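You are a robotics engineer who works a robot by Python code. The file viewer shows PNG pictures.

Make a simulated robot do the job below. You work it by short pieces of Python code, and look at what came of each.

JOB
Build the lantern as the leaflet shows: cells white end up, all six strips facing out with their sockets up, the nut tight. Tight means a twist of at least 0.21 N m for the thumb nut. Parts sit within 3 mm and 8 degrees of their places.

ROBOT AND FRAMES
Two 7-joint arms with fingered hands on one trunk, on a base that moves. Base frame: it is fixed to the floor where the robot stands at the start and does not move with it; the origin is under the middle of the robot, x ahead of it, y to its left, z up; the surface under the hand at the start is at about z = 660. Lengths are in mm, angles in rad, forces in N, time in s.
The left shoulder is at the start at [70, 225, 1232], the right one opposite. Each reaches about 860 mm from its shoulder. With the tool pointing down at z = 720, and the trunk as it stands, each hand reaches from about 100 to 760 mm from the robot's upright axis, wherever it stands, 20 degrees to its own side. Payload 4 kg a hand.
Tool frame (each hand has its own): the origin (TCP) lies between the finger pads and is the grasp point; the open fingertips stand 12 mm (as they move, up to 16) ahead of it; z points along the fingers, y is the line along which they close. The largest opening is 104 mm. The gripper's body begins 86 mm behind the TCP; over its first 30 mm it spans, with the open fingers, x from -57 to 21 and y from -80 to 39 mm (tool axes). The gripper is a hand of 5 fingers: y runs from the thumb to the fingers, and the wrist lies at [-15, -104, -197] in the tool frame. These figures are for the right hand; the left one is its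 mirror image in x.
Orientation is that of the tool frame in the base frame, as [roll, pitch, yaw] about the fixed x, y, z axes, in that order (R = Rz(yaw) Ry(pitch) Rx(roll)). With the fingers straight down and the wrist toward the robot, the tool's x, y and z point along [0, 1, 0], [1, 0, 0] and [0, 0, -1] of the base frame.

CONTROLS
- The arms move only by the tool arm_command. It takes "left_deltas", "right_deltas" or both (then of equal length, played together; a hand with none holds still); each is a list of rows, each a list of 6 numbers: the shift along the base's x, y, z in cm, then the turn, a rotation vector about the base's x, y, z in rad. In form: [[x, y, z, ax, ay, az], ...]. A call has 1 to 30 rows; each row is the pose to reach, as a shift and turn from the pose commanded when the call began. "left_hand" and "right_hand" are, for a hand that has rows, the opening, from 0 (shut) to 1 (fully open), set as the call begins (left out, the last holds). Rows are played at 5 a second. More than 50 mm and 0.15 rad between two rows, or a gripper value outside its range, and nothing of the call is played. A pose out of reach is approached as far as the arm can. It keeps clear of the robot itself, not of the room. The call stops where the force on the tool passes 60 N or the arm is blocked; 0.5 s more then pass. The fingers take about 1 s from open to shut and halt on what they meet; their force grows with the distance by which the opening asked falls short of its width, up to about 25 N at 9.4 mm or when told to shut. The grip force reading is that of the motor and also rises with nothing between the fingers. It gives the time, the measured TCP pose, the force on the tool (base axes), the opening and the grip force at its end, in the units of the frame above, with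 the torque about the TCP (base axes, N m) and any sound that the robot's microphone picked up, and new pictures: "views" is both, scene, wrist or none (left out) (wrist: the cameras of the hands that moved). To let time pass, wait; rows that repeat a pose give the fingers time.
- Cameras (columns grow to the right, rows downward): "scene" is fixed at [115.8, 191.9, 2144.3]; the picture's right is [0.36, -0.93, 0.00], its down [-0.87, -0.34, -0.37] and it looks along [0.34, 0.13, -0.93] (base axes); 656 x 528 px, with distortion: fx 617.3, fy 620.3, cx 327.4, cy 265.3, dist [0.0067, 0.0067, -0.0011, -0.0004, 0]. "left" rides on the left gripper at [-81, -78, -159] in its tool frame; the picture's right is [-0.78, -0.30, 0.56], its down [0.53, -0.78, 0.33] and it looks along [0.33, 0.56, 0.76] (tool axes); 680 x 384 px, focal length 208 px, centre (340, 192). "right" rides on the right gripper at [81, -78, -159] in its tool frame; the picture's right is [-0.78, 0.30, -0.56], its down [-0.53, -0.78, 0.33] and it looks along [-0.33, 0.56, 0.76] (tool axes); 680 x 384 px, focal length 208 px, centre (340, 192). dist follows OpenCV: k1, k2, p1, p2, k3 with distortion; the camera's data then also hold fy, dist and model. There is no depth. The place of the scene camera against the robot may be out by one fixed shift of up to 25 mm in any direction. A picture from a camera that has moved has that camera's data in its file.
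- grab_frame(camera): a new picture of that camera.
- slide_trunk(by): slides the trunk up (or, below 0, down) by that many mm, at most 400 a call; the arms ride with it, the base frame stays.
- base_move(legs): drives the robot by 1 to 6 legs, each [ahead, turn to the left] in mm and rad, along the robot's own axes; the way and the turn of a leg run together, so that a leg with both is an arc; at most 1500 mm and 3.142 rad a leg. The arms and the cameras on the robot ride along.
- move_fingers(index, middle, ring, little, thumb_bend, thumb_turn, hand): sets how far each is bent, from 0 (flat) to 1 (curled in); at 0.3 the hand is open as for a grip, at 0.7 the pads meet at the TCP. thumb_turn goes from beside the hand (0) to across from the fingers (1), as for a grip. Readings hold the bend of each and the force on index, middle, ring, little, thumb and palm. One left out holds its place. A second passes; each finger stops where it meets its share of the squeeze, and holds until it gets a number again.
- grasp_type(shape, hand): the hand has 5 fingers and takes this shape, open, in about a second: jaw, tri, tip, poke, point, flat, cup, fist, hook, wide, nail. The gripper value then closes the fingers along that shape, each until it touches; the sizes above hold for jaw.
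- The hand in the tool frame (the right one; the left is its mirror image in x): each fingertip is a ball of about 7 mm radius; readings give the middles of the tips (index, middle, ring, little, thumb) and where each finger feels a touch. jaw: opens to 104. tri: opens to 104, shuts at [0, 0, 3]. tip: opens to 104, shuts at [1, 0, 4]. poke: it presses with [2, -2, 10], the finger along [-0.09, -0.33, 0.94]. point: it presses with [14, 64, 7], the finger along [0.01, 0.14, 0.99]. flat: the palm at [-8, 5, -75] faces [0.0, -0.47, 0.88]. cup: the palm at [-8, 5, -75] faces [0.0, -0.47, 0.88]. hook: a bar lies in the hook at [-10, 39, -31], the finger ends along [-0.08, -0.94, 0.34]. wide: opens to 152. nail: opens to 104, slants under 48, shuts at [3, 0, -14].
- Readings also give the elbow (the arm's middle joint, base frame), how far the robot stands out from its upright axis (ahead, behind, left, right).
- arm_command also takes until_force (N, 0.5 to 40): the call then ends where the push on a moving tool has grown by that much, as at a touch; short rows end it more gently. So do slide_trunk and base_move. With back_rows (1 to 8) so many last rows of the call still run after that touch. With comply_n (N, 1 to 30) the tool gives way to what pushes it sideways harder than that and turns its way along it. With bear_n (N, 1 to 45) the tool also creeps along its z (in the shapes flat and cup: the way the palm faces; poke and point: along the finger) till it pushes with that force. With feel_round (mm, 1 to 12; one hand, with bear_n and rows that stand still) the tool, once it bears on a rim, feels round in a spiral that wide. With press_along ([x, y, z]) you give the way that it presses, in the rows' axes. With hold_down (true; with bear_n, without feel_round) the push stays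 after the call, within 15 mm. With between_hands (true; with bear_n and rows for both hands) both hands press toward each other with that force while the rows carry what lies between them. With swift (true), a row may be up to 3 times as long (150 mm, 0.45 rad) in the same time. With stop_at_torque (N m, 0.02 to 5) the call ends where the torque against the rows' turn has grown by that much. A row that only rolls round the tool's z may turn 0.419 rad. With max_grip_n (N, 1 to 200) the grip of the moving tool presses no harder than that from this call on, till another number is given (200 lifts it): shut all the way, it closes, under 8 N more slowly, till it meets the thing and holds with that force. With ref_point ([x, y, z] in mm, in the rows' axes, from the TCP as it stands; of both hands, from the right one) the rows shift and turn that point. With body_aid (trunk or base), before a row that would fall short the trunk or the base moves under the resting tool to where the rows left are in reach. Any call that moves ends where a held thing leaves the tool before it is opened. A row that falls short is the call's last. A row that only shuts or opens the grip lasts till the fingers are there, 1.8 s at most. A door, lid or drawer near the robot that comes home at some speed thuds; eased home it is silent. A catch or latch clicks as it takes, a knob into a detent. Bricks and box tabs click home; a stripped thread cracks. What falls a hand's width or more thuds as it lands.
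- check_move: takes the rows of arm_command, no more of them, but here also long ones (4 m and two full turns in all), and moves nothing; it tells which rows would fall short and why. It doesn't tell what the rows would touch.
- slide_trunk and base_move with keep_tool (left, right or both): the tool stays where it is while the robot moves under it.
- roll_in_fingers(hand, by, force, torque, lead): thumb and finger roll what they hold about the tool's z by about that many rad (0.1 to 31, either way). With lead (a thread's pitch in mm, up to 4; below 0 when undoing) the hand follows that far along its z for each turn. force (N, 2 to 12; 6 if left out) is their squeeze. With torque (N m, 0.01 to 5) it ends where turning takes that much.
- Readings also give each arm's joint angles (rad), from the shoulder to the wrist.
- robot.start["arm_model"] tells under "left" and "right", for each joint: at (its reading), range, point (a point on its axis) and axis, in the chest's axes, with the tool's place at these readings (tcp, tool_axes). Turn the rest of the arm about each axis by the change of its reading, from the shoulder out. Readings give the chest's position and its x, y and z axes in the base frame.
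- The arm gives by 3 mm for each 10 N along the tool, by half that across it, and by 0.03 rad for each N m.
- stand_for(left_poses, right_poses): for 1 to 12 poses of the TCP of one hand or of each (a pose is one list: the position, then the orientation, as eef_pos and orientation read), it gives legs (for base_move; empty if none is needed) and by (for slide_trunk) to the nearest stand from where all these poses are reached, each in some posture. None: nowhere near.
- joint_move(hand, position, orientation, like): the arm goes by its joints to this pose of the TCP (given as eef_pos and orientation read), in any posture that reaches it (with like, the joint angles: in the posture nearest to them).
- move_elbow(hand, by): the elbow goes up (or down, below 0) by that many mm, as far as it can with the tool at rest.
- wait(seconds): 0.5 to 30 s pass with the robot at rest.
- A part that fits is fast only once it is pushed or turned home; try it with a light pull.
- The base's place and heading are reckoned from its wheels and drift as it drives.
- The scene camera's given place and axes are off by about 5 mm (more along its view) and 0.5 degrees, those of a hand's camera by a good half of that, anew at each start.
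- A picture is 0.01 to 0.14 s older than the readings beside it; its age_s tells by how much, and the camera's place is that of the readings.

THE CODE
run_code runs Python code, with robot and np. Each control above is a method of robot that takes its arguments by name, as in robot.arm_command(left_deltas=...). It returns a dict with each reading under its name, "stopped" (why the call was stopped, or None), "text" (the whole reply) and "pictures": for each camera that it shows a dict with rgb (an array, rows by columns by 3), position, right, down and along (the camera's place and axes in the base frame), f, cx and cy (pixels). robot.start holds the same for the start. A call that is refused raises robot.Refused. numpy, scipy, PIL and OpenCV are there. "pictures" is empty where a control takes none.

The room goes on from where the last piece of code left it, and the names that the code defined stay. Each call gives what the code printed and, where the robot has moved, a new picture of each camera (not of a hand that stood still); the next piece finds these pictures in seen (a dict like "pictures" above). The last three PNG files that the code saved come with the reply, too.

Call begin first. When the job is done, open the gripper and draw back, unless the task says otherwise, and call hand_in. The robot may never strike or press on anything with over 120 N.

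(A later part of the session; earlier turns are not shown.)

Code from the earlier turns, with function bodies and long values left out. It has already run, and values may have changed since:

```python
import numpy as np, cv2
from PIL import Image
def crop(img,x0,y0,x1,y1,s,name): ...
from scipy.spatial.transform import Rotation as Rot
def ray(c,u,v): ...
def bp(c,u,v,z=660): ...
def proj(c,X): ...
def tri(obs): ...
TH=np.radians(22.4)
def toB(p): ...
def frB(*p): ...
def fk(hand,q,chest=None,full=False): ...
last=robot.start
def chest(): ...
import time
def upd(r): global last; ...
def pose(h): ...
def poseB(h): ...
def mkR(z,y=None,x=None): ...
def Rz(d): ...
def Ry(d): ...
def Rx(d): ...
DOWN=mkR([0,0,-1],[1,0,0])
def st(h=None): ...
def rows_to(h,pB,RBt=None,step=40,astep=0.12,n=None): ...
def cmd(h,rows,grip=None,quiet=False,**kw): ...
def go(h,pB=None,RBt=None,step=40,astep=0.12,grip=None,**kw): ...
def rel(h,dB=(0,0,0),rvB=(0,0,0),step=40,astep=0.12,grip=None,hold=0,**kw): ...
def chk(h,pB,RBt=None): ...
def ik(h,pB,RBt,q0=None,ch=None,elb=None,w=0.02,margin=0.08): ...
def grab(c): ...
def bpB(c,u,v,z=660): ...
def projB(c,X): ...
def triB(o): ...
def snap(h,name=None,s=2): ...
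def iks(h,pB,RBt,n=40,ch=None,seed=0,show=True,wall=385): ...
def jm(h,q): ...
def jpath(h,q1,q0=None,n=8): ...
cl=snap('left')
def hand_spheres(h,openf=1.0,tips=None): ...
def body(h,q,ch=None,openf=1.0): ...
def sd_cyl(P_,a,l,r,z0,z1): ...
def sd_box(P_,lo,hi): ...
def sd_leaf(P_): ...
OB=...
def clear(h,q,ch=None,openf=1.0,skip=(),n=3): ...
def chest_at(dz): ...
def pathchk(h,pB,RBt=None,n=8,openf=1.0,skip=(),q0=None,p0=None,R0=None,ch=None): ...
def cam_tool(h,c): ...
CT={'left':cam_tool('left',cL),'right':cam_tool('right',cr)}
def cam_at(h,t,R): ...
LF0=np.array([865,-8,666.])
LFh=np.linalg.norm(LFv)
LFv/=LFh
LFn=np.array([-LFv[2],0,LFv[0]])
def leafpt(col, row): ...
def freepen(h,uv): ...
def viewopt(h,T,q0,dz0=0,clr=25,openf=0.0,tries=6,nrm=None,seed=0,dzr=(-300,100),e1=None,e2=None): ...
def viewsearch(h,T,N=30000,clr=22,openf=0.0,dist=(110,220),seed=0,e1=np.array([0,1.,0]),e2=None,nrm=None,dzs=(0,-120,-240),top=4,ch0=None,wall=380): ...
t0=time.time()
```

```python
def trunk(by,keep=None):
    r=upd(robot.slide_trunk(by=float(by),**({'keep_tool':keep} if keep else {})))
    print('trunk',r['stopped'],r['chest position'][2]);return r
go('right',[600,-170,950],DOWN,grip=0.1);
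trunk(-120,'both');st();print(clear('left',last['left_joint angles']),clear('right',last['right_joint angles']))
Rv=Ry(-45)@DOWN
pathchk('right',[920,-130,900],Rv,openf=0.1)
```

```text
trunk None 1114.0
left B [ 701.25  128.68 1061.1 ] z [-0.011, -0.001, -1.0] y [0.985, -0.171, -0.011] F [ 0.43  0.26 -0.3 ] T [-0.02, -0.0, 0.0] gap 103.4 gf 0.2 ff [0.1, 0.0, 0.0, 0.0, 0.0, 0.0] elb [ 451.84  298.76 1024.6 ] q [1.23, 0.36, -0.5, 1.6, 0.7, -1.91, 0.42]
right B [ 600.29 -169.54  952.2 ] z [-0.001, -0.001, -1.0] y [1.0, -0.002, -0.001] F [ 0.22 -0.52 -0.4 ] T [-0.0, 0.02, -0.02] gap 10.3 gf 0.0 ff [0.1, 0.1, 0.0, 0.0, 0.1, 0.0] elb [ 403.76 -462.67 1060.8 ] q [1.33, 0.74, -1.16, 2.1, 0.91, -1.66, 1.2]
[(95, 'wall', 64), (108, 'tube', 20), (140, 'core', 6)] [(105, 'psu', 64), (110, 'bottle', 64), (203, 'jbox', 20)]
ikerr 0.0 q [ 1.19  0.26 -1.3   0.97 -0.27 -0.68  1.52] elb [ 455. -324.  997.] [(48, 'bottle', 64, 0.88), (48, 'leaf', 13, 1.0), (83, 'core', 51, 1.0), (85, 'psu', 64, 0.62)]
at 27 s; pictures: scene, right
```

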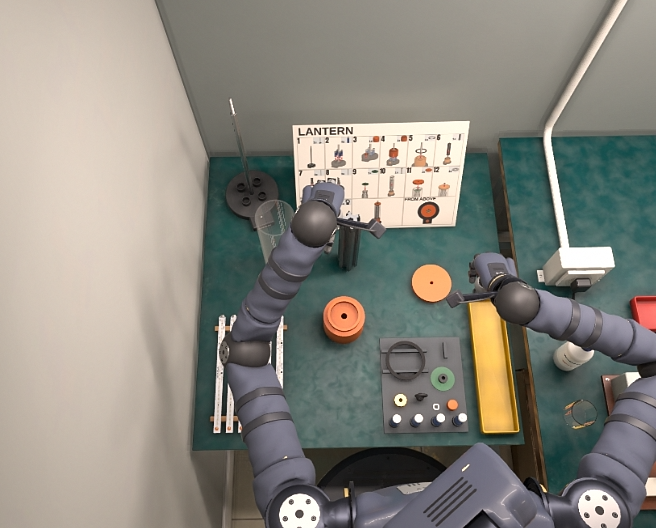

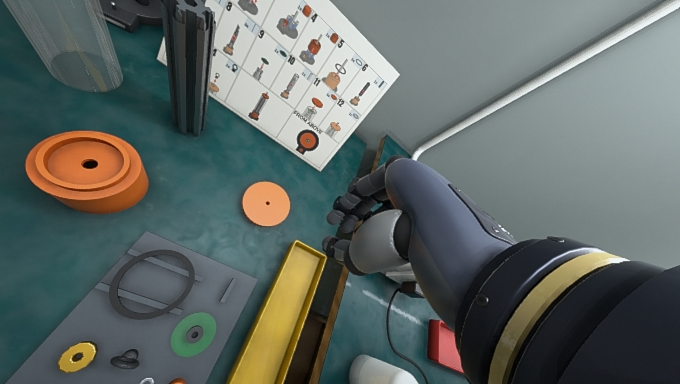

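```python
def rect(c,O,e1,e2,w,h,s):
    xs,ys=np.meshgrid(np.arange(int(w*s))/s,np.arange(int(h*s))/s)
    X=np.array(O)+xs[...,None]*np.array(e1)+ys[...,None]*np.array(e2)
    uv=projB(c,X.reshape(-1,3)).reshape(xs.shape+(2,)).astype(np.float32)
    return cv2.remap(c['rgb'],uv[...,0],uv[...,1],cv2.INTER_CUBIC)
def leafimg(c,name,s=3.4):
    im=rect(c,LF0+LFv*LFh+[0,215,0],[0,-1,0],-LFv,430,300,s);Image.fromarray(im).save(name);return im
def snapn(h,n=4):
    c=snap(h);acc=c['rgb'].astype(float)
    for i in range(n-1):acc+=robot.grab_frame(camera=h)['pictures'][h]['rgb']
    c['rgb']=(acc/n).round().astype(np.uint8);return c
go('right',[800,-140,920],Rv);st('right')
pathchk('right',[920,-110,900],Rv,openf=0.1)
go('right',[920,-110,900],Rv);st('right')
c=snapn('right');leafimg(c,'a.png');
```

```text
right B [ 800.04 -138.63  920.3 ] z [0.707, 0.004, -0.707] y [0.707, 0.004, 0.707] F [-0.22 -0.02  0.1 ] T [0.02, -0.02, 0.03] gap 10.3 gf 0.1 ff [0.1, 0.0, 0.0, 0.0, 0.1, 0.0] elb [ 413.58 -414.15  987.8 ] q [1.11, 0.55, -1.33, 1.65, -0.21, -1.05, 1.47]
ikerr 0.0 q [ 1.21  0.21 -1.33  0.94 -0.27 -0.7   1.54] elb [ 459. -309. 1000.] [(33, 'bottle', 64, 0.12), (48, 'leaf', 13, 1.0), (61, 'psu', 64, 0.12), (66, 'core', 51, 1.0)]
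right B [ 918.72 -112.59  900.3 ] z [0.707, -0.002, -0.708] y [0.708, 0.001, 0.707] F [-0.22  0.52 -0.9 ] T [-0.01, -0.01, -0.03] gap 10.3 gf 0.1 ff [0.0, 0.0, 0.0, 0.1, 0.0, 0.0] elb [ 461.33 -311.18  999.7 ] q [1.21, 0.22, -1.34, 0.95, -0.26, -0.7, 1.54]
at 30 s; pictures: scene, right, a.png
```

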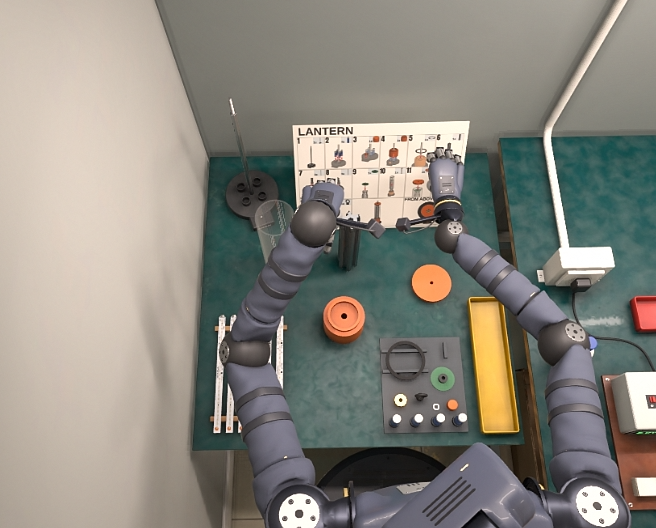

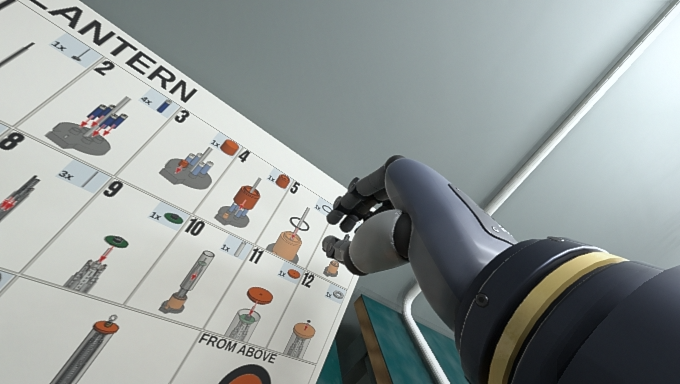

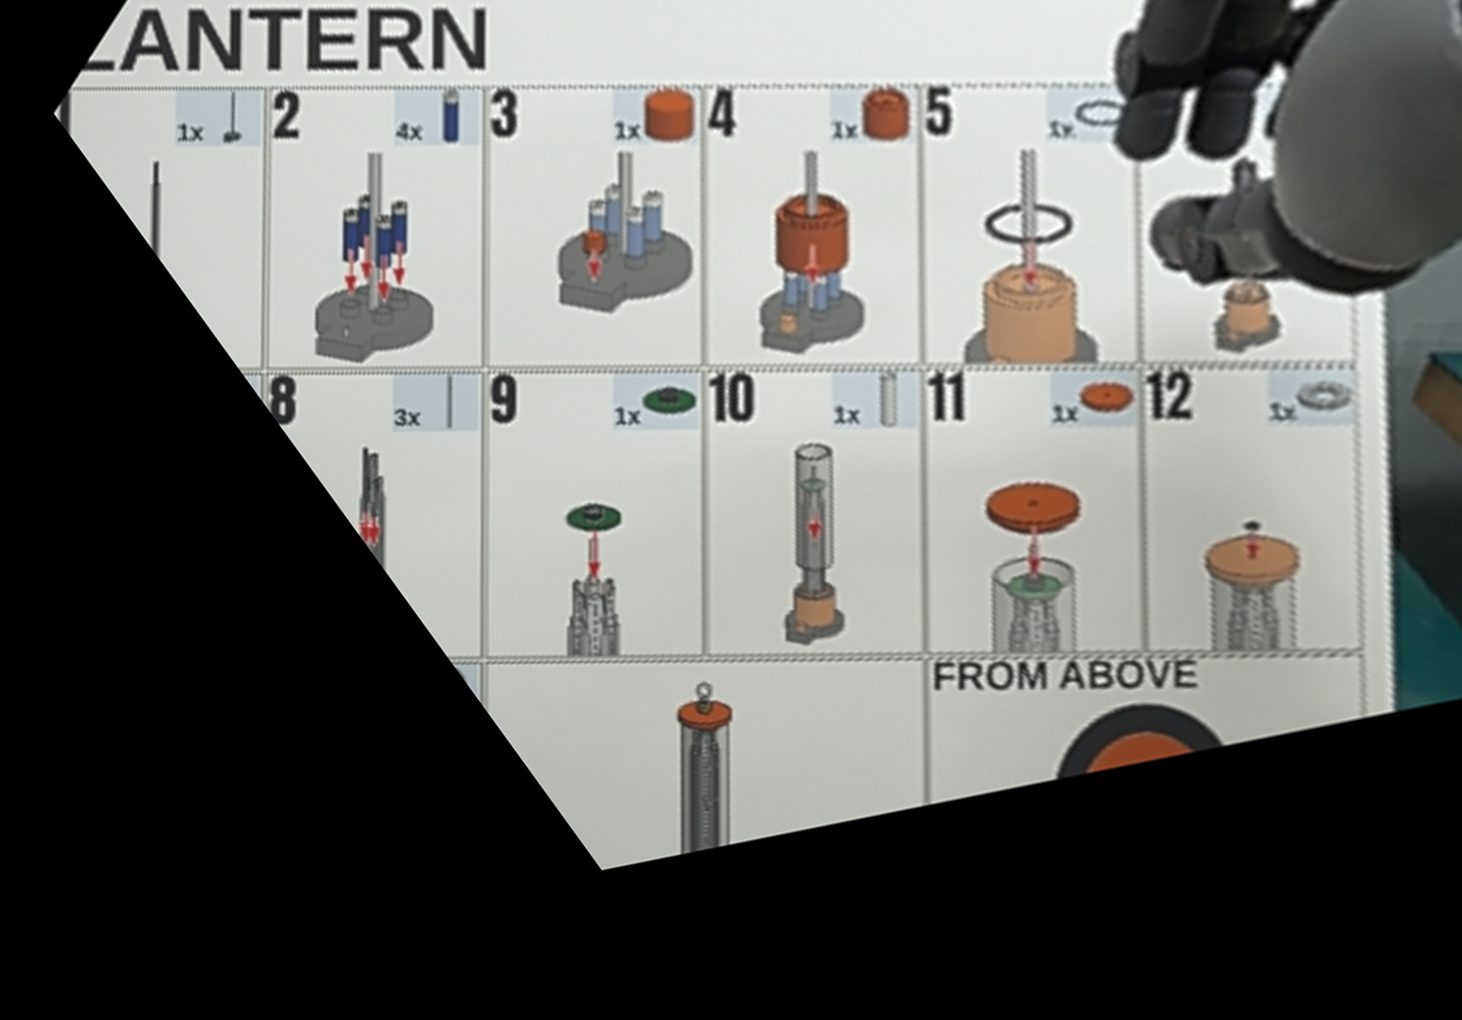

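```python
Rv2=Ry(-30)@Rz(10)@DOWN
pathchk('right',[860,-110,790],Rv2,openf=0.1)
go('right',[870,-120,860],Rv2);go('right',[860,-110,790],Rv2);st('right')
c=snapn('right');leafimg(c,'a.png');cleaf2=c
```

```text
ikerr 0.0 q [ 1.16  0.31 -1.48  1.06  0.05 -0.65  1.31] elb [ 446. -340.  985.] [(39, 'bottle', 64, 1.0), (45, 'leaf', 13, 0.88), (68, 'core', 51, 0.12)]
right B [ 862.38 -110.46  792.5 ] z [0.499, -0.001, -0.867] y [0.854, 0.17, 0.491] F [ 0.14 -0.71  0.6 ] T [0.01, -0.01, 0.02] gap 10.3 gf 0.0 ff [0.0, 0.1, 0.0, 0.0, 0.0, 0.1] elb [ 445.53 -339.28  982.4 ] q [1.14, 0.3, -1.44, 1.06, 0.05, -0.66, 1.27]
at 32 s; pictures: scene, right, a.png
```

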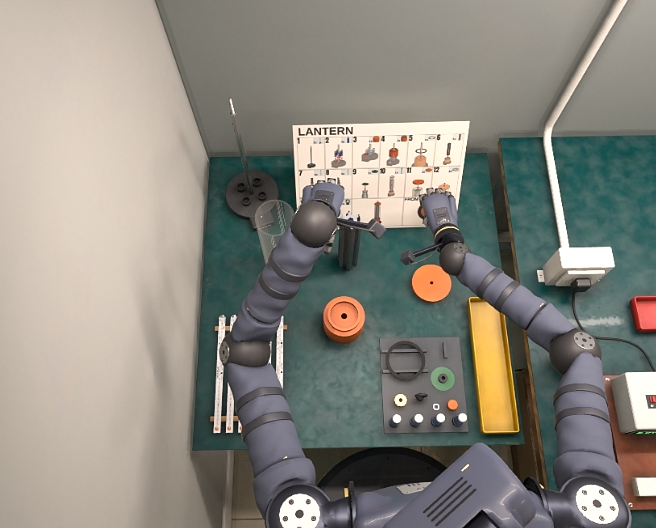

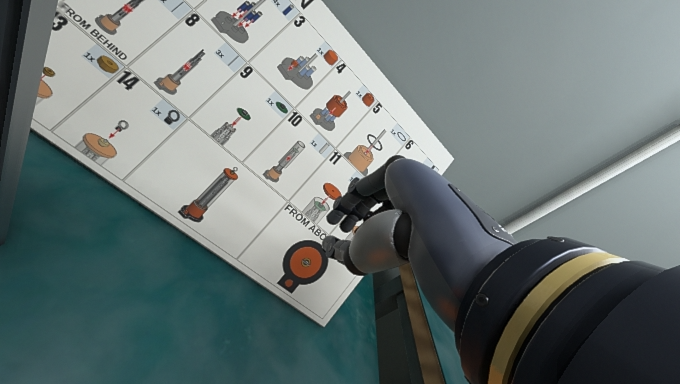

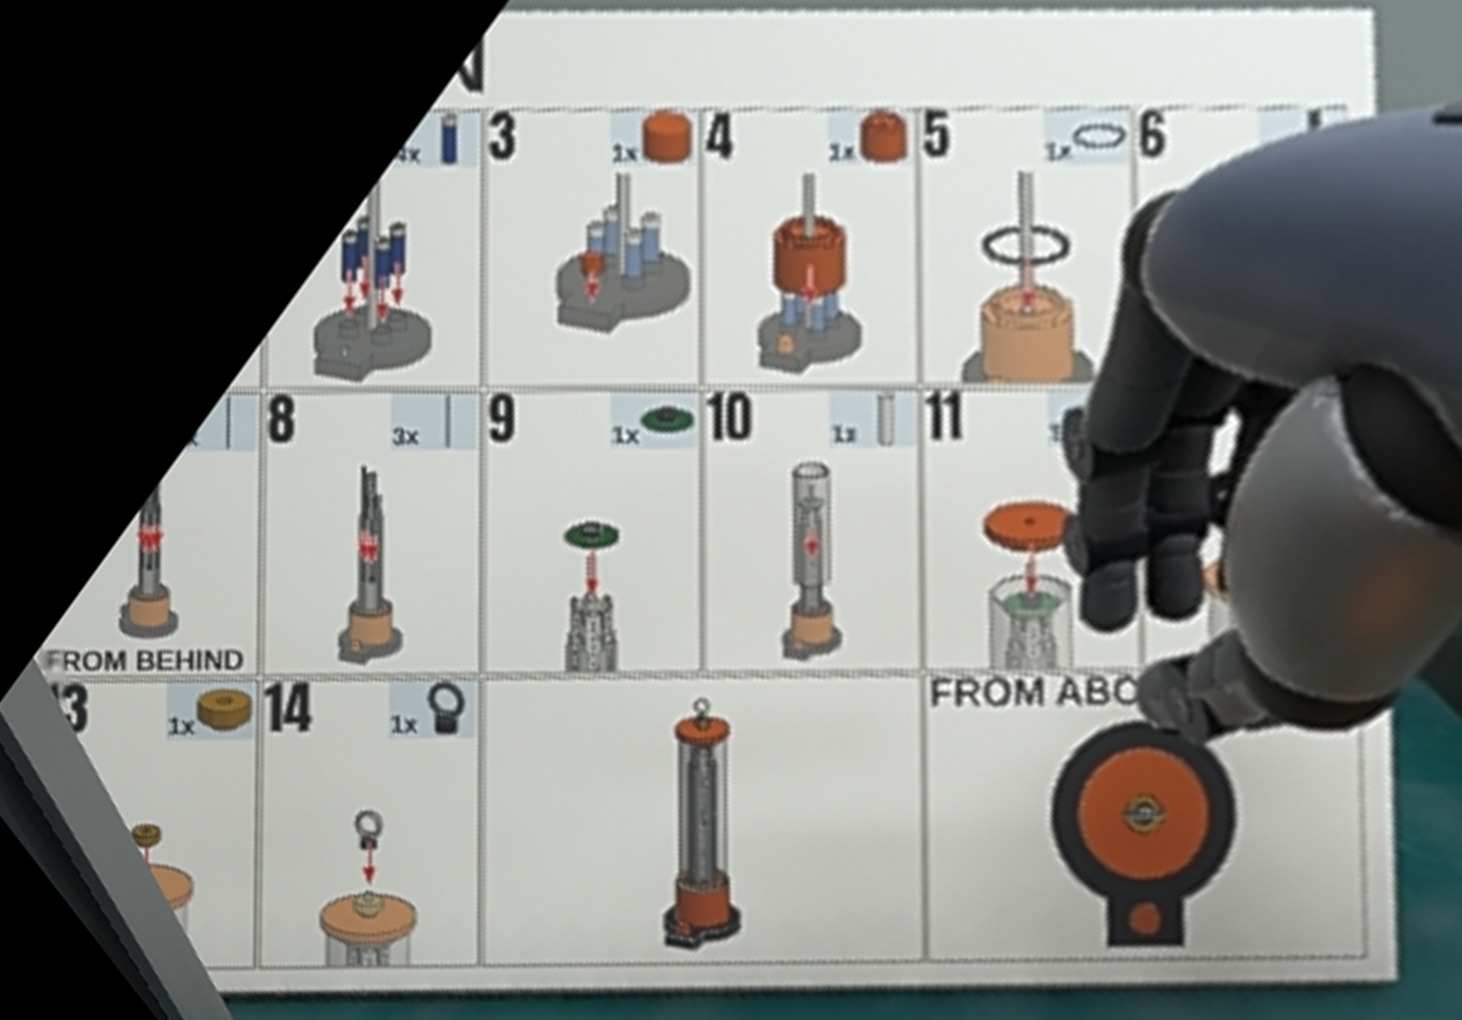

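```python
def pan(c): return rect(c,LF0+LFv*(LFh-105)+[0,195,0],[0,-1,0],-LFv,200,100,7)
ims=[]
Rv3=Ry(-42)@Rz(12)@DOWN
pathchk('right',[905,-85,850],Rv3,openf=0.1)
go('right',[880,-105,840],Rv3)
for p in [[905,-85,850],[903,-87,853],[906,-83,855],[902,-84,848]]:
    go('right',p,Rv3);c=snapn('right',3);ims.append(pan(c))
st('right')
def stack(ims,box=None):
    ref=cv2.cvtColor(ims[0],cv2.COLOR_RGB2GRAY).astype(np.float32);acc=ims[0].astype(float);n=1
    m=None
    for im in ims[1:]:
        g=cv2.cvtColor(im,cv2.COLOR_RGB2GRAY).astype(np.float32);W=np.eye(2,3,dtype=np.float32)
        m=((g>5)&(ref>5)).astype(np.uint8);m=cv2.erode(m,np.ones((31,31)))
        try:
            _,W=cv2.findTransformECC(ref,g,W,cv2.MOTION_AFFINE,(3,100,1e-6),m,15)
            acc+=cv2.warpAffine(im,W,ref.shape[::-1],flags=cv2.INTER_CUBIC+cv2.WARP_INVERSE_MAP);n+=1
        except Exception as e:print('ecc fail')
    return (acc/n).astype(np.uint8)
Image.fromarray(stack([i[:,400:] .copy() for i in ims])).save('a.png');Image.fromarray(ims[0]).save('b.png')
```

```text
ikerr 0.0 q [ 1.17  0.2  -1.38  0.92 -0.25 -0.57  1.41] elb [ 456. -306.  986.] [(36, 'leaf', 13, 1.0), (37, 'bottle', 64, 0.12), (57, 'core', 51, 1.0)]
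right B [901.99 -84.93 849.  ] z [0.669, 0.003, -0.743] y [0.726, 0.212, 0.654] F [-0.19 -0.46  0.2 ] T [0.01, 0.02, 0.01] gap 10.3 gf 0.1 ff [0.1, 0.0, 0.0, 0.1, 0.0, 0.1] elb [ 453.39 -306.82  985.7 ] q [1.16, 0.21, -1.37, 0.93, -0.26, -0.58, 1.4]
at 36 s; pictures: scene, right, a.png, b.png
```

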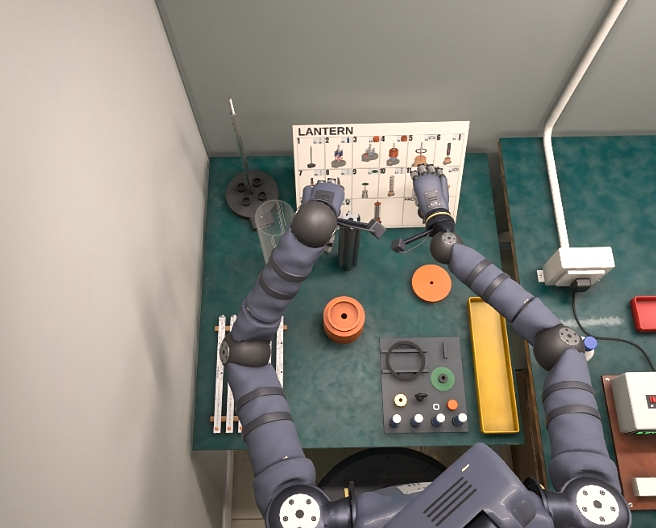

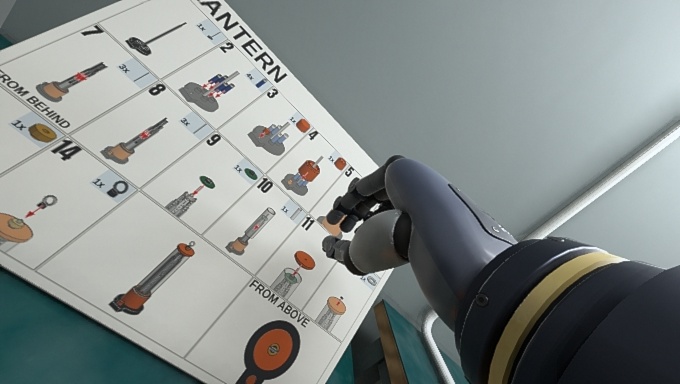

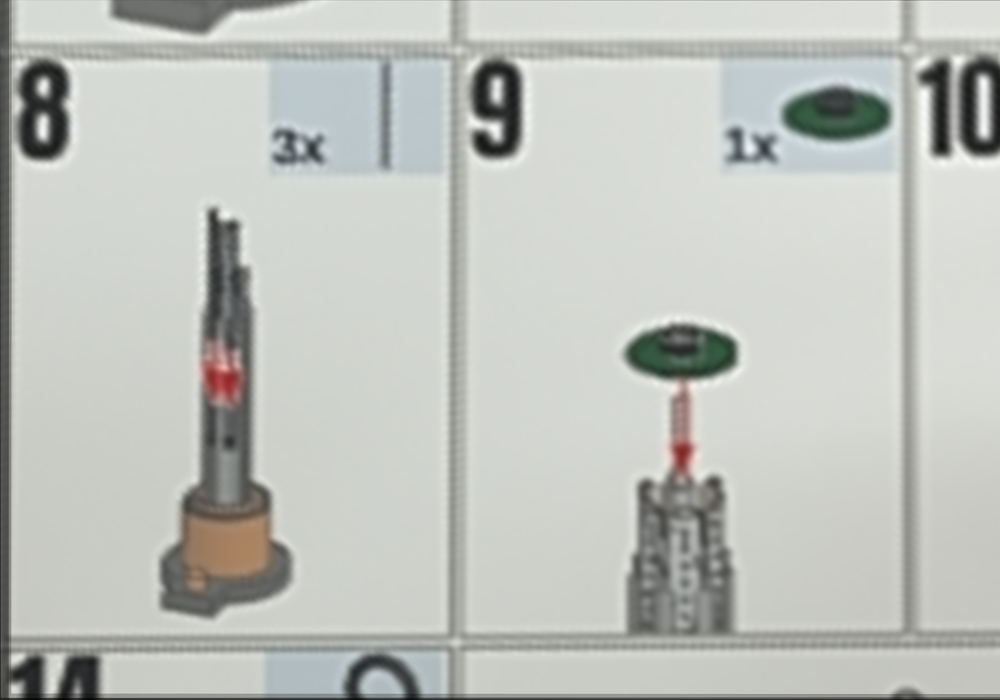

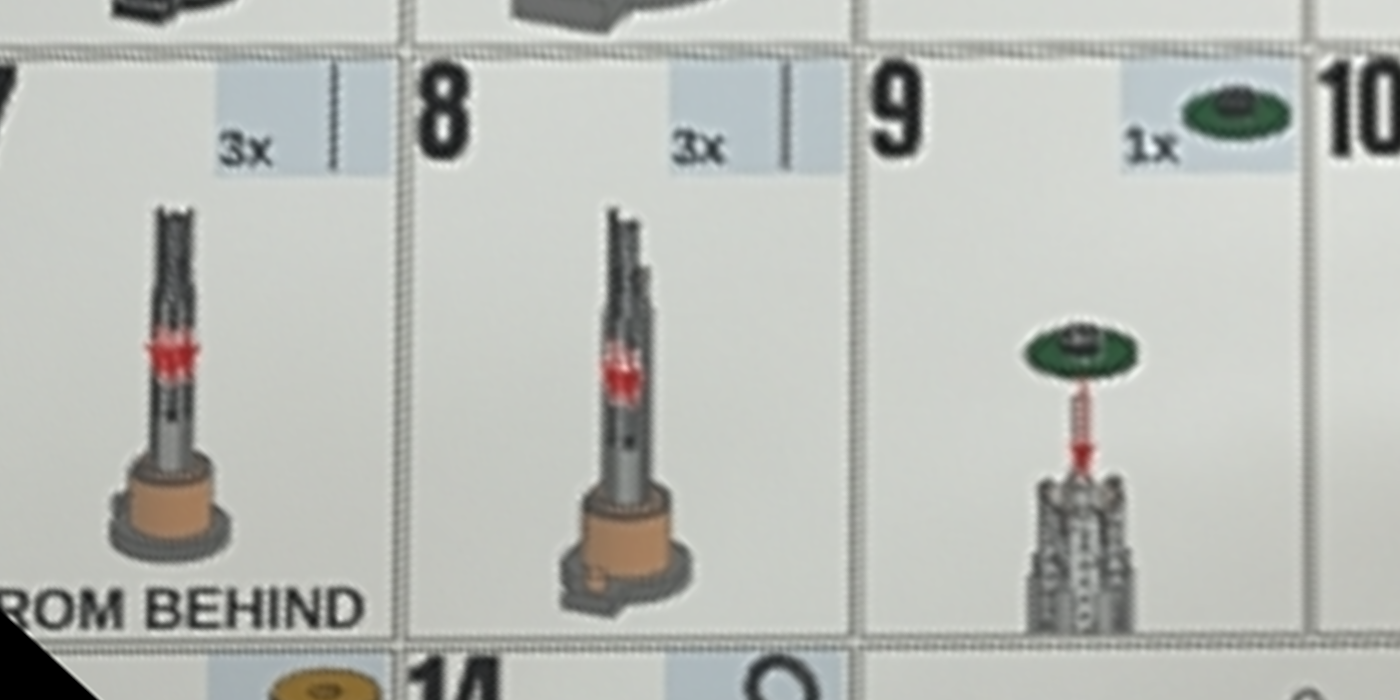

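```python
go('right',[850,-115,900],Rv3)
Rv4=Rz(25)@DOWN
pathchk('right',[790,-50,880],Rv4,openf=0.1)
go('right',[790,-50,880],Rv4);st('right')
c=snapn('right');ccore=c
u,v=projB(c,[770,70,910]);print(u,v,toB(c['position']))
def zoom(c,X,r=50,s=8,name='a.png'):
    u,v=projB(c,X) if len(X)==3 else X
    x0=int(round(u))-r;y0=int(round(v))-r
    pad=cv2.copyMakeBorder(c['rgb'],400,400,400,400,cv2.BORDER_CONSTANT)
    im=cv2.resize(pad[y0+400:y0+400+2*r,x0+400:x0+400+2*r],None,fx=s,fy=s,interpolation=cv2.INTER_CUBIC)
    if name:Image.fromarray(im).save(name);print(name,'origin',x0,y0,'scale',s)
    return im
zoom(c,[770,70,910],70,7);
```

```text
ikerr 0.0 q [ 1.44  0.25 -1.43  1.07  1.14 -1.01  0.45] elb [ 475. -320. 1071.] [(59, 'bottle', 64, 0.12), (71, 'core', 2, 1.0), (99, 'psu', 64, 0.12), (111, 'leaf', 13, 0.12)]
right B [786.37 -49.5  878.  ] z [0.002, -0.002, -1.0] y [0.909, 0.416, 0.001] F [ 0.11 -0.26  1.2 ] T [-0.01, 0.04, 0.02] gap 10.3 gf 0.1 ff [0.0, 0.1, 0.0, 0.0, 0.0, 0.1] elb [ 474.09 -321.95 1073.7 ] q [1.45, 0.25, -1.47, 1.09, 1.15, -0.99, 0.48]
248.43608518507574 103.513437811012 [ 682.05   -8.44 1038.8 ]
a.png origin 178 34 scale 7
at 39 s; pictures: scene, right, a.png
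```

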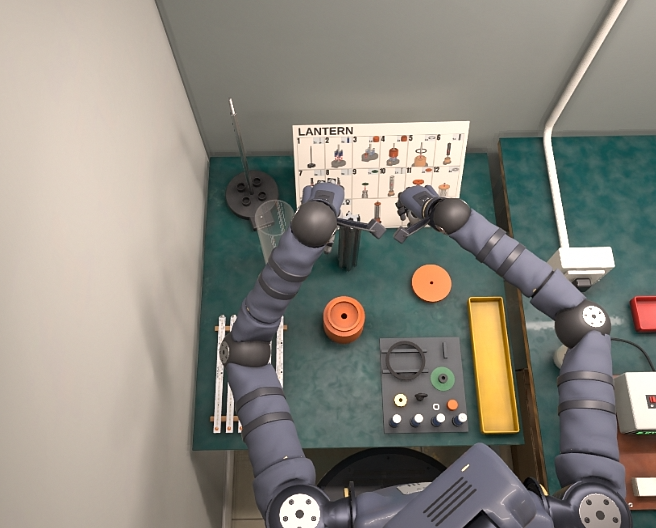

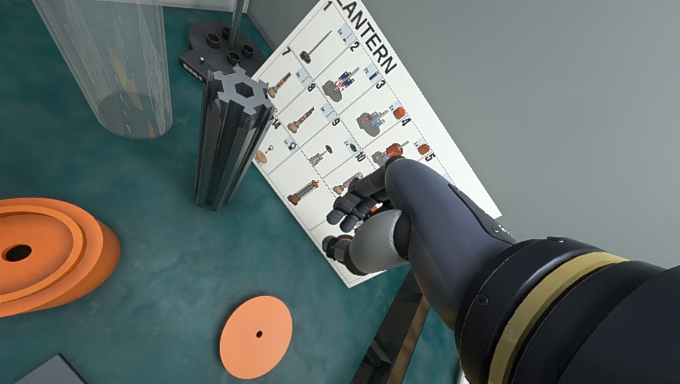

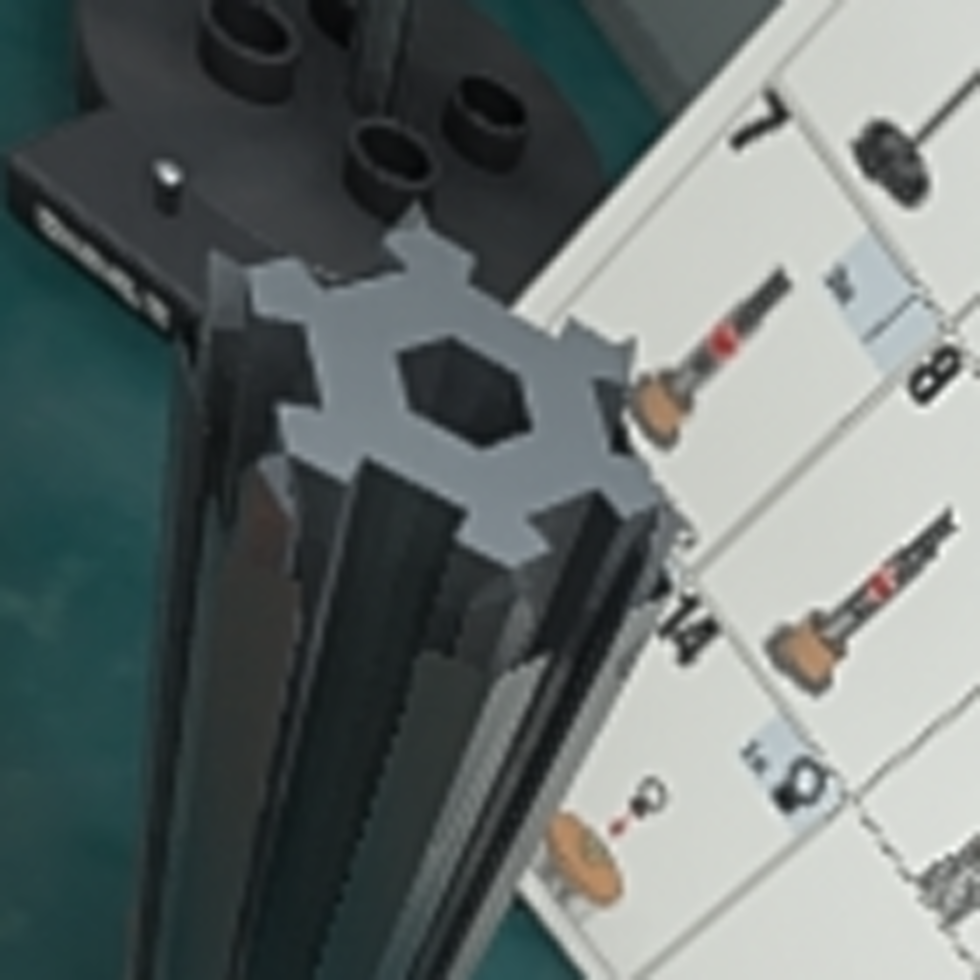

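```python
go('right',[600,-170,1000],DOWN);st('right')
def SIDE(h,yaw,tilt=0):
    # tool z horizontal at yaw (deg, bench), tilted down by tilt; index side up
    z=np.array([np.cos(np.radians(tilt)),0,-np.sin(np.radians(tilt))])
    return Rz(yaw)@mkR(z,y=[0,1,0] if h=='left' else [0,-1,0])
Rg=SIDE('left',-15,10)
zz=Rg[:,2];G=np.array([958,320,1030.])
q=pathchk('left',[760,220,1100],Rg)
q=pathchk('left',G-90*zz,Rg,q0=q,p0=np.array([760,220,1100.]),R0=Rg)
q=pathchk('left',G,Rg,q0=q,p0=G-90*zz,R0=Rg)
chk('left',[760,220,1100],Rg)
```

```text
right B [ 601.98 -169.38  999.6 ] z [0.008, 0.003, -1.0] y [1.0, 0.003, 0.008] F [-0.73 -0.46  0.6 ] T [0.0, 0.0, -0.01] gap 10.3 gf 0.1 ff [0.1, 0.0, 0.0, 0.0, 0.0, 0.0] elb [ 398.92 -473.87 1140.5 ] q [1.66, 0.77, -1.4, 2.07, 1.12, -1.55, 1.26]
ikerr 0.0 q [ 0.66  0.04 -0.1   1.95 -0.45 -1.26  1.77] elb [368. 202. 864.] [(80, 'wall', 64, 0.25), (98, 'tube', 27, 1.0), (133, 'strips', 64, 1.0), (156, 'core', 6, 0.12)]
ikerr 0.0 q [ 0.79  0.22  0.04  1.39 -0.25 -0.81  1.8 ] elb [393. 266. 901.] [(17, 'wall', 23, 1.0), (70, 'tube', 44, 1.0), (89, 'rod', 6, 0.88), (134, 'strips', 64, 0.12)]
ikerr 0.0 q [ 1.05  0.13  0.02  0.85 -0.5  -0.55  1.99] elb [443. 236. 966.] [(20, 'wall', 23, 0.12), (42, 'tube', 63, 1.0), (44, 'rod', 34, 1.0)]
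every row is in reach
at 40 s; pictures: scene, right
```

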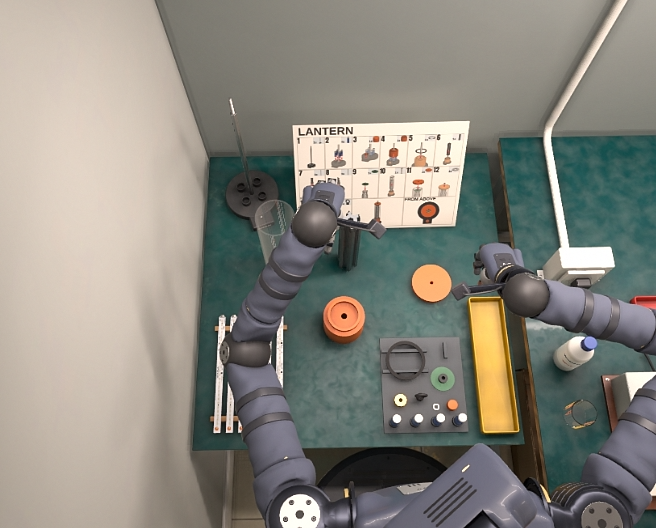

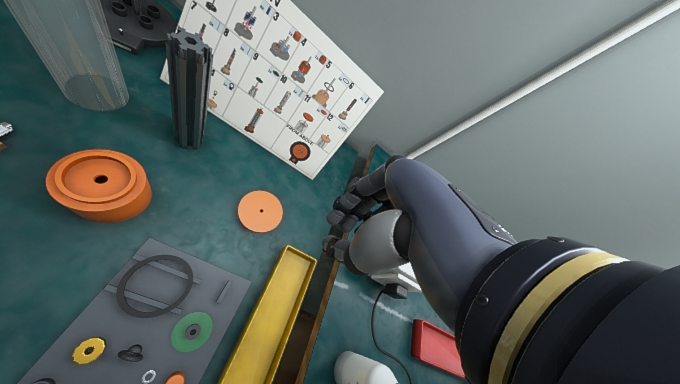

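```python
go('left',[760,220,1100],Rg,grip=0.6);st('left');print(clear('left',last['left_joint angles'],openf=.6))
c1=snapn('left',2)
go('left',[860,320,1050],Rg);st('left');print(clear('left',last['left_joint angles'],openf=.6))
c2=snapn('left',2)
zoom(c1,[958,320,1070],50,8,'a.png');zoom(c2,[958,320,1070],50,8,'b.png');
```

```text
left B [ 760.3   220.51 1098.8 ] z [0.951, -0.257, -0.172] y [0.261, 0.965, -0.003] F [0.19 0.46 0.7 ] T [0.02, 0.0, -0.01] gap 62.1 gf 0.1 ff [0.0, 0.0, 0.0, 0.0, 0.0, 0.0] elb [370.38 251.22 870.9 ] q [0.68, 0.2, -0.22, 1.96, -0.38, -1.33, 1.94]
[(97, 'tube', 27), (139, 'wall', 64), (140, 'strips', 64)]
left B [ 860.37  319.23 1052.5 ] z [0.951, -0.252, -0.177] y [0.257, 0.966, 0.005] F [-0.57 -0.85  0.5 ] T [-0.02, -0.01, 0.0] gap 62.1 gf 0.1 ff [0.0, 0.0, 0.1, 0.0, 0.1, 0.1] elb [381.82 296.04 902.7 ] q [0.77, 0.32, -0.14, 1.48, -0.26, -0.92, 1.99]
[(53, 'wall', 23), (70, 'tube', 44), (79, 'rod', 6)]
a.png origin 317 129 scale 8
b.png origin 346 164 scale 8
at 45 s; pictures: scene, left, a.png, b.png
```

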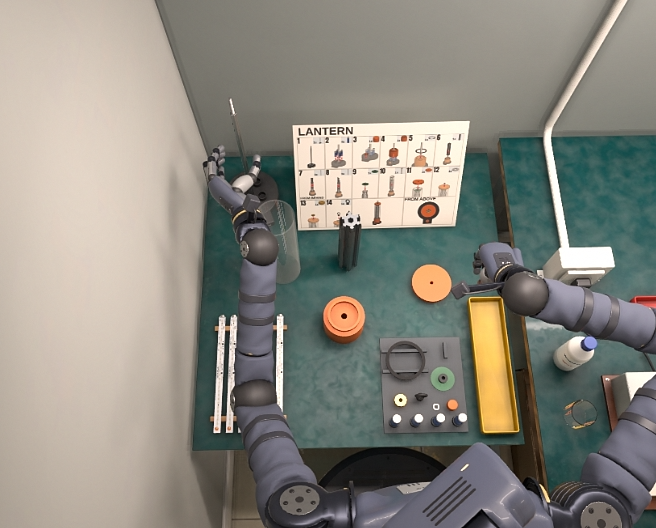

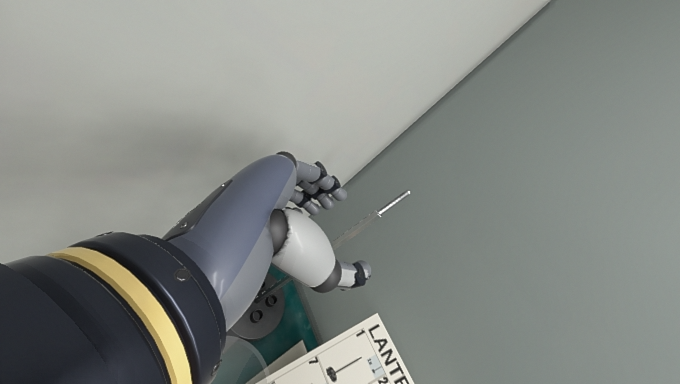

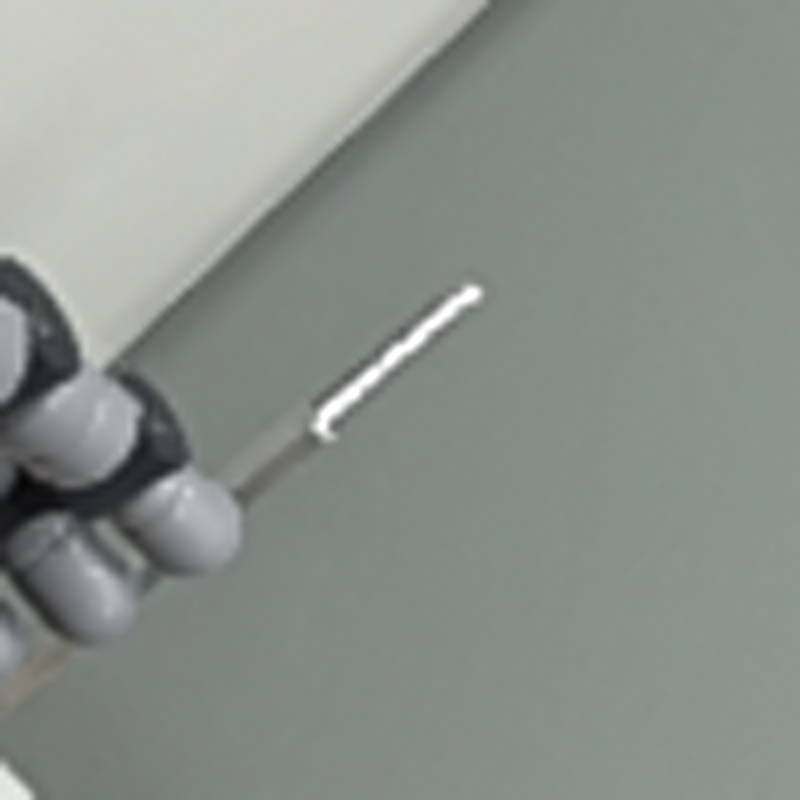

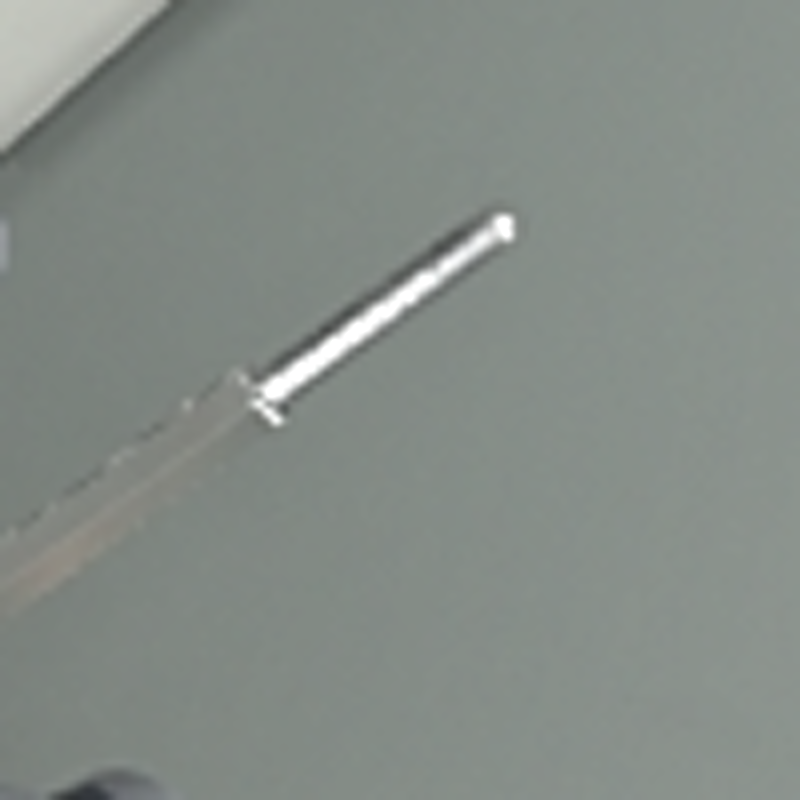

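```python
top=triB([(c1,376.25,165.25),(c2,409.1,191.75)]);sh=triB([(c1,356.75,182),(c2,378.25,213.75)]);print(top,sh)
print(triB([(c1,376.25,165.25),(c2,409.1,191.75),(cl,141.5,128.5)]))
G=np.array([top[0][0],top[0][1],1025.])
go('left',G-35*zz,Rg,step=25);st('left')
c3=snapn('left',2);zoom(c3,[G[0],G[1],1060],70,6,'a.png');print(projB(c3,top[0]),projB(c3,sh[0]))
```

```text
(array([ 972.88,  336.04, 1095.91]), [array([-0., -0.]), array([0., 0.])]) (array([ 974.48,  336.6 , 1041.51]), [array([ 0.2, -0.1]), array([-0.3,  0.2])])
(array([ 986.71,  339.45, 1091.75]), [array([0.6, 0.9]), array([-0.7,  0.1]), array([-1.1,  0.4])])
left B [ 939.23  345.24 1028.5 ] z [0.951, -0.256, -0.176] y [0.26, 0.966, -0.003] F [-0.63  0.58 -0.1 ] T [-0.01, 0.0, 0.0] gap 62.1 gf 0.1 ff [0.0, 0.0, 0.0, 0.0, 0.0, 0.0] elb [427.59 274.04 951.1 ] q [0.98, 0.27, -0.13, 0.99, -0.33, -0.62, 2.03]
a.png origin 316 146 scale 6
[417.01 195.24] [372.38 225.33]
at 47 s; pictures: scene, left, a.png
```

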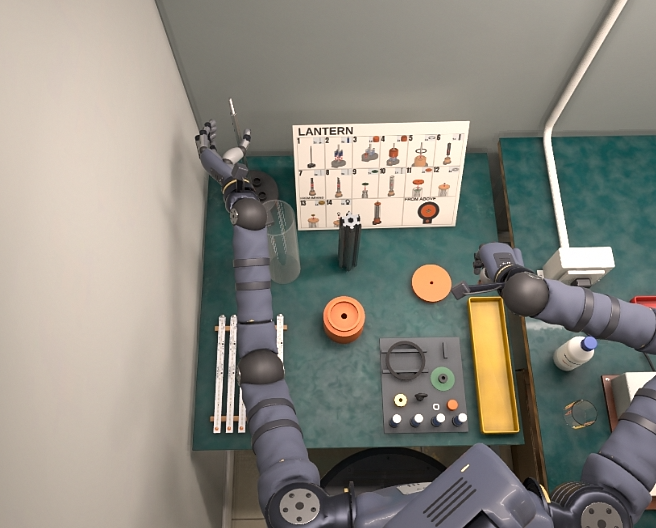

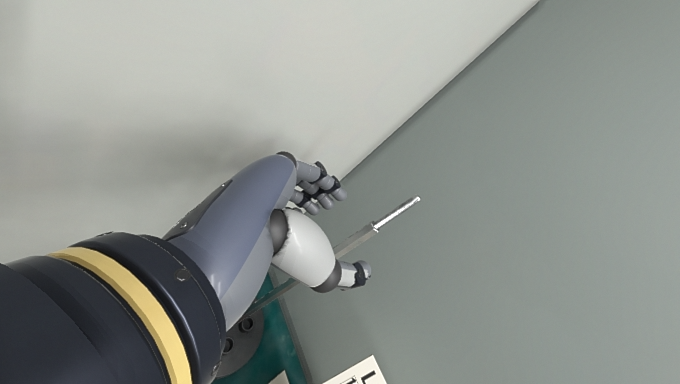

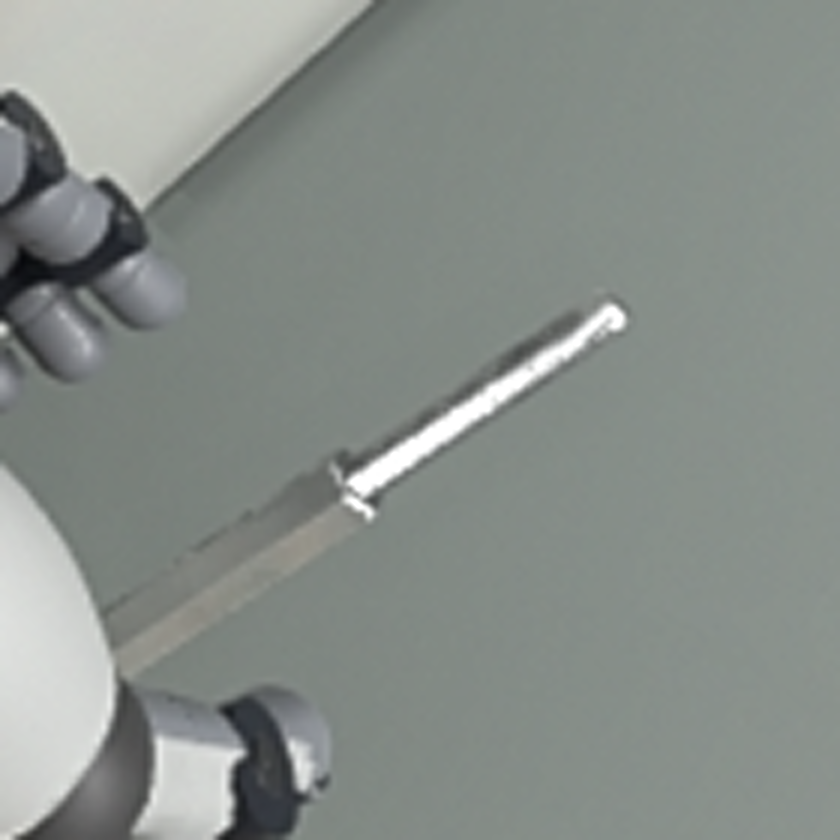

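```python
top=triB([(c1,376.25,165.25),(c2,409.1,191.75),(c3,417.8,198.5)]);sh=triB([(c1,356.75,182),(c2,378.25,213.75),(c3,374.3,227.7)]);print(top,sh)
print(triB([(c2,409.1,191.75),(c3,417.8,198.5)]),triB([(c2,378.25,213.75),(c3,374.3,227.7)]))
print(last['left_fingertips'])
def tipsB(h):
    p,R=poseB(h);return np.array(last[h+'_fingertips'])@R.T+p
print(projB(c3,tipsB('left')))
```

```text
(array([ 966.2 ,  333.41, 1097.22]), [array([-0.3,  0.2]), array([0.4, 1. ]), array([ 0.1, -1.7])]) (array([ 966.91,  333.61, 1045.13]), [array([ 0.2, -0.3]), array([0.4, 1. ]), array([-1.1, -0.8])])
(array([ 929.81,  326.94, 1105.32]), [array([-0.6,  0.6]), array([ 0.9, -1. ])]) (array([ 947.15,  330.14, 1054.75]), [array([0.8, 0.2]), array([-1.2, -0.3])])
[[-5.6, 37.9, 4.4], [11.1, 37.7, 3.5], [27.3, 38.6, 0.0], [41.7, 38.0, -10.4], [0.0, -39.0, 2.8]]
[[335.62 194.68]
 [323.04 202.88]
 [309.51 209.02]
 [293.17 213.71]
 [355.5  269.94]]
at 47 s; pictures: none, as the robot has not moved
```

```python
Rr=SIDE('right',75,10)
pathchk('right',[830,30,1080],Rr,openf=0.1);chk('right',[830,30,1080],Rr)
go('right',[830,30,1080],Rr);st('right')
c4=snapn('right',2);zoom(c4,[960,333,1050],50,9,'a.png');print(projB(c4,top[0]),projB(c4,sh[0]),projB(c4,tipsB('left')))
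```

```text
ikerr 0.0 q [ 1.24  0.29 -1.03  1.25  0.77 -0.46  1.8 ] elb [ 458. -337. 1018.] [(67, 'bottle', 64, 1.0), (119, 'psu', 64, 0.75), (138, 'core', 20, 0.88)]
every row is in reach
right B [ 831.41   29.07 1081.1 ] z [0.247, 0.953, -0.175] y [0.968, -0.252, -0.007] F [-0.98 -0.03  0.1 ] T [-0.05, 0.02, 0.0] gap 10.3 gf 0.1 ff [0.0, 0.1, 0.0, 0.0, 0.0, 0.1] elb [ 461.69 -338.37 1020.4 ] q [1.26, 0.3, -1.05, 1.25, 0.79, -0.45, 1.8]
a.png origin 203 183 scale 9
[234.76 220.15] [255.81 231.87] [[248.24 245.71]
 [253.4  250.32]
 [257.41 255.66]
 [259.2  262.98]
 [263.37 246.1 ]]
at 50 s; pictures: scene, right, a.png
```

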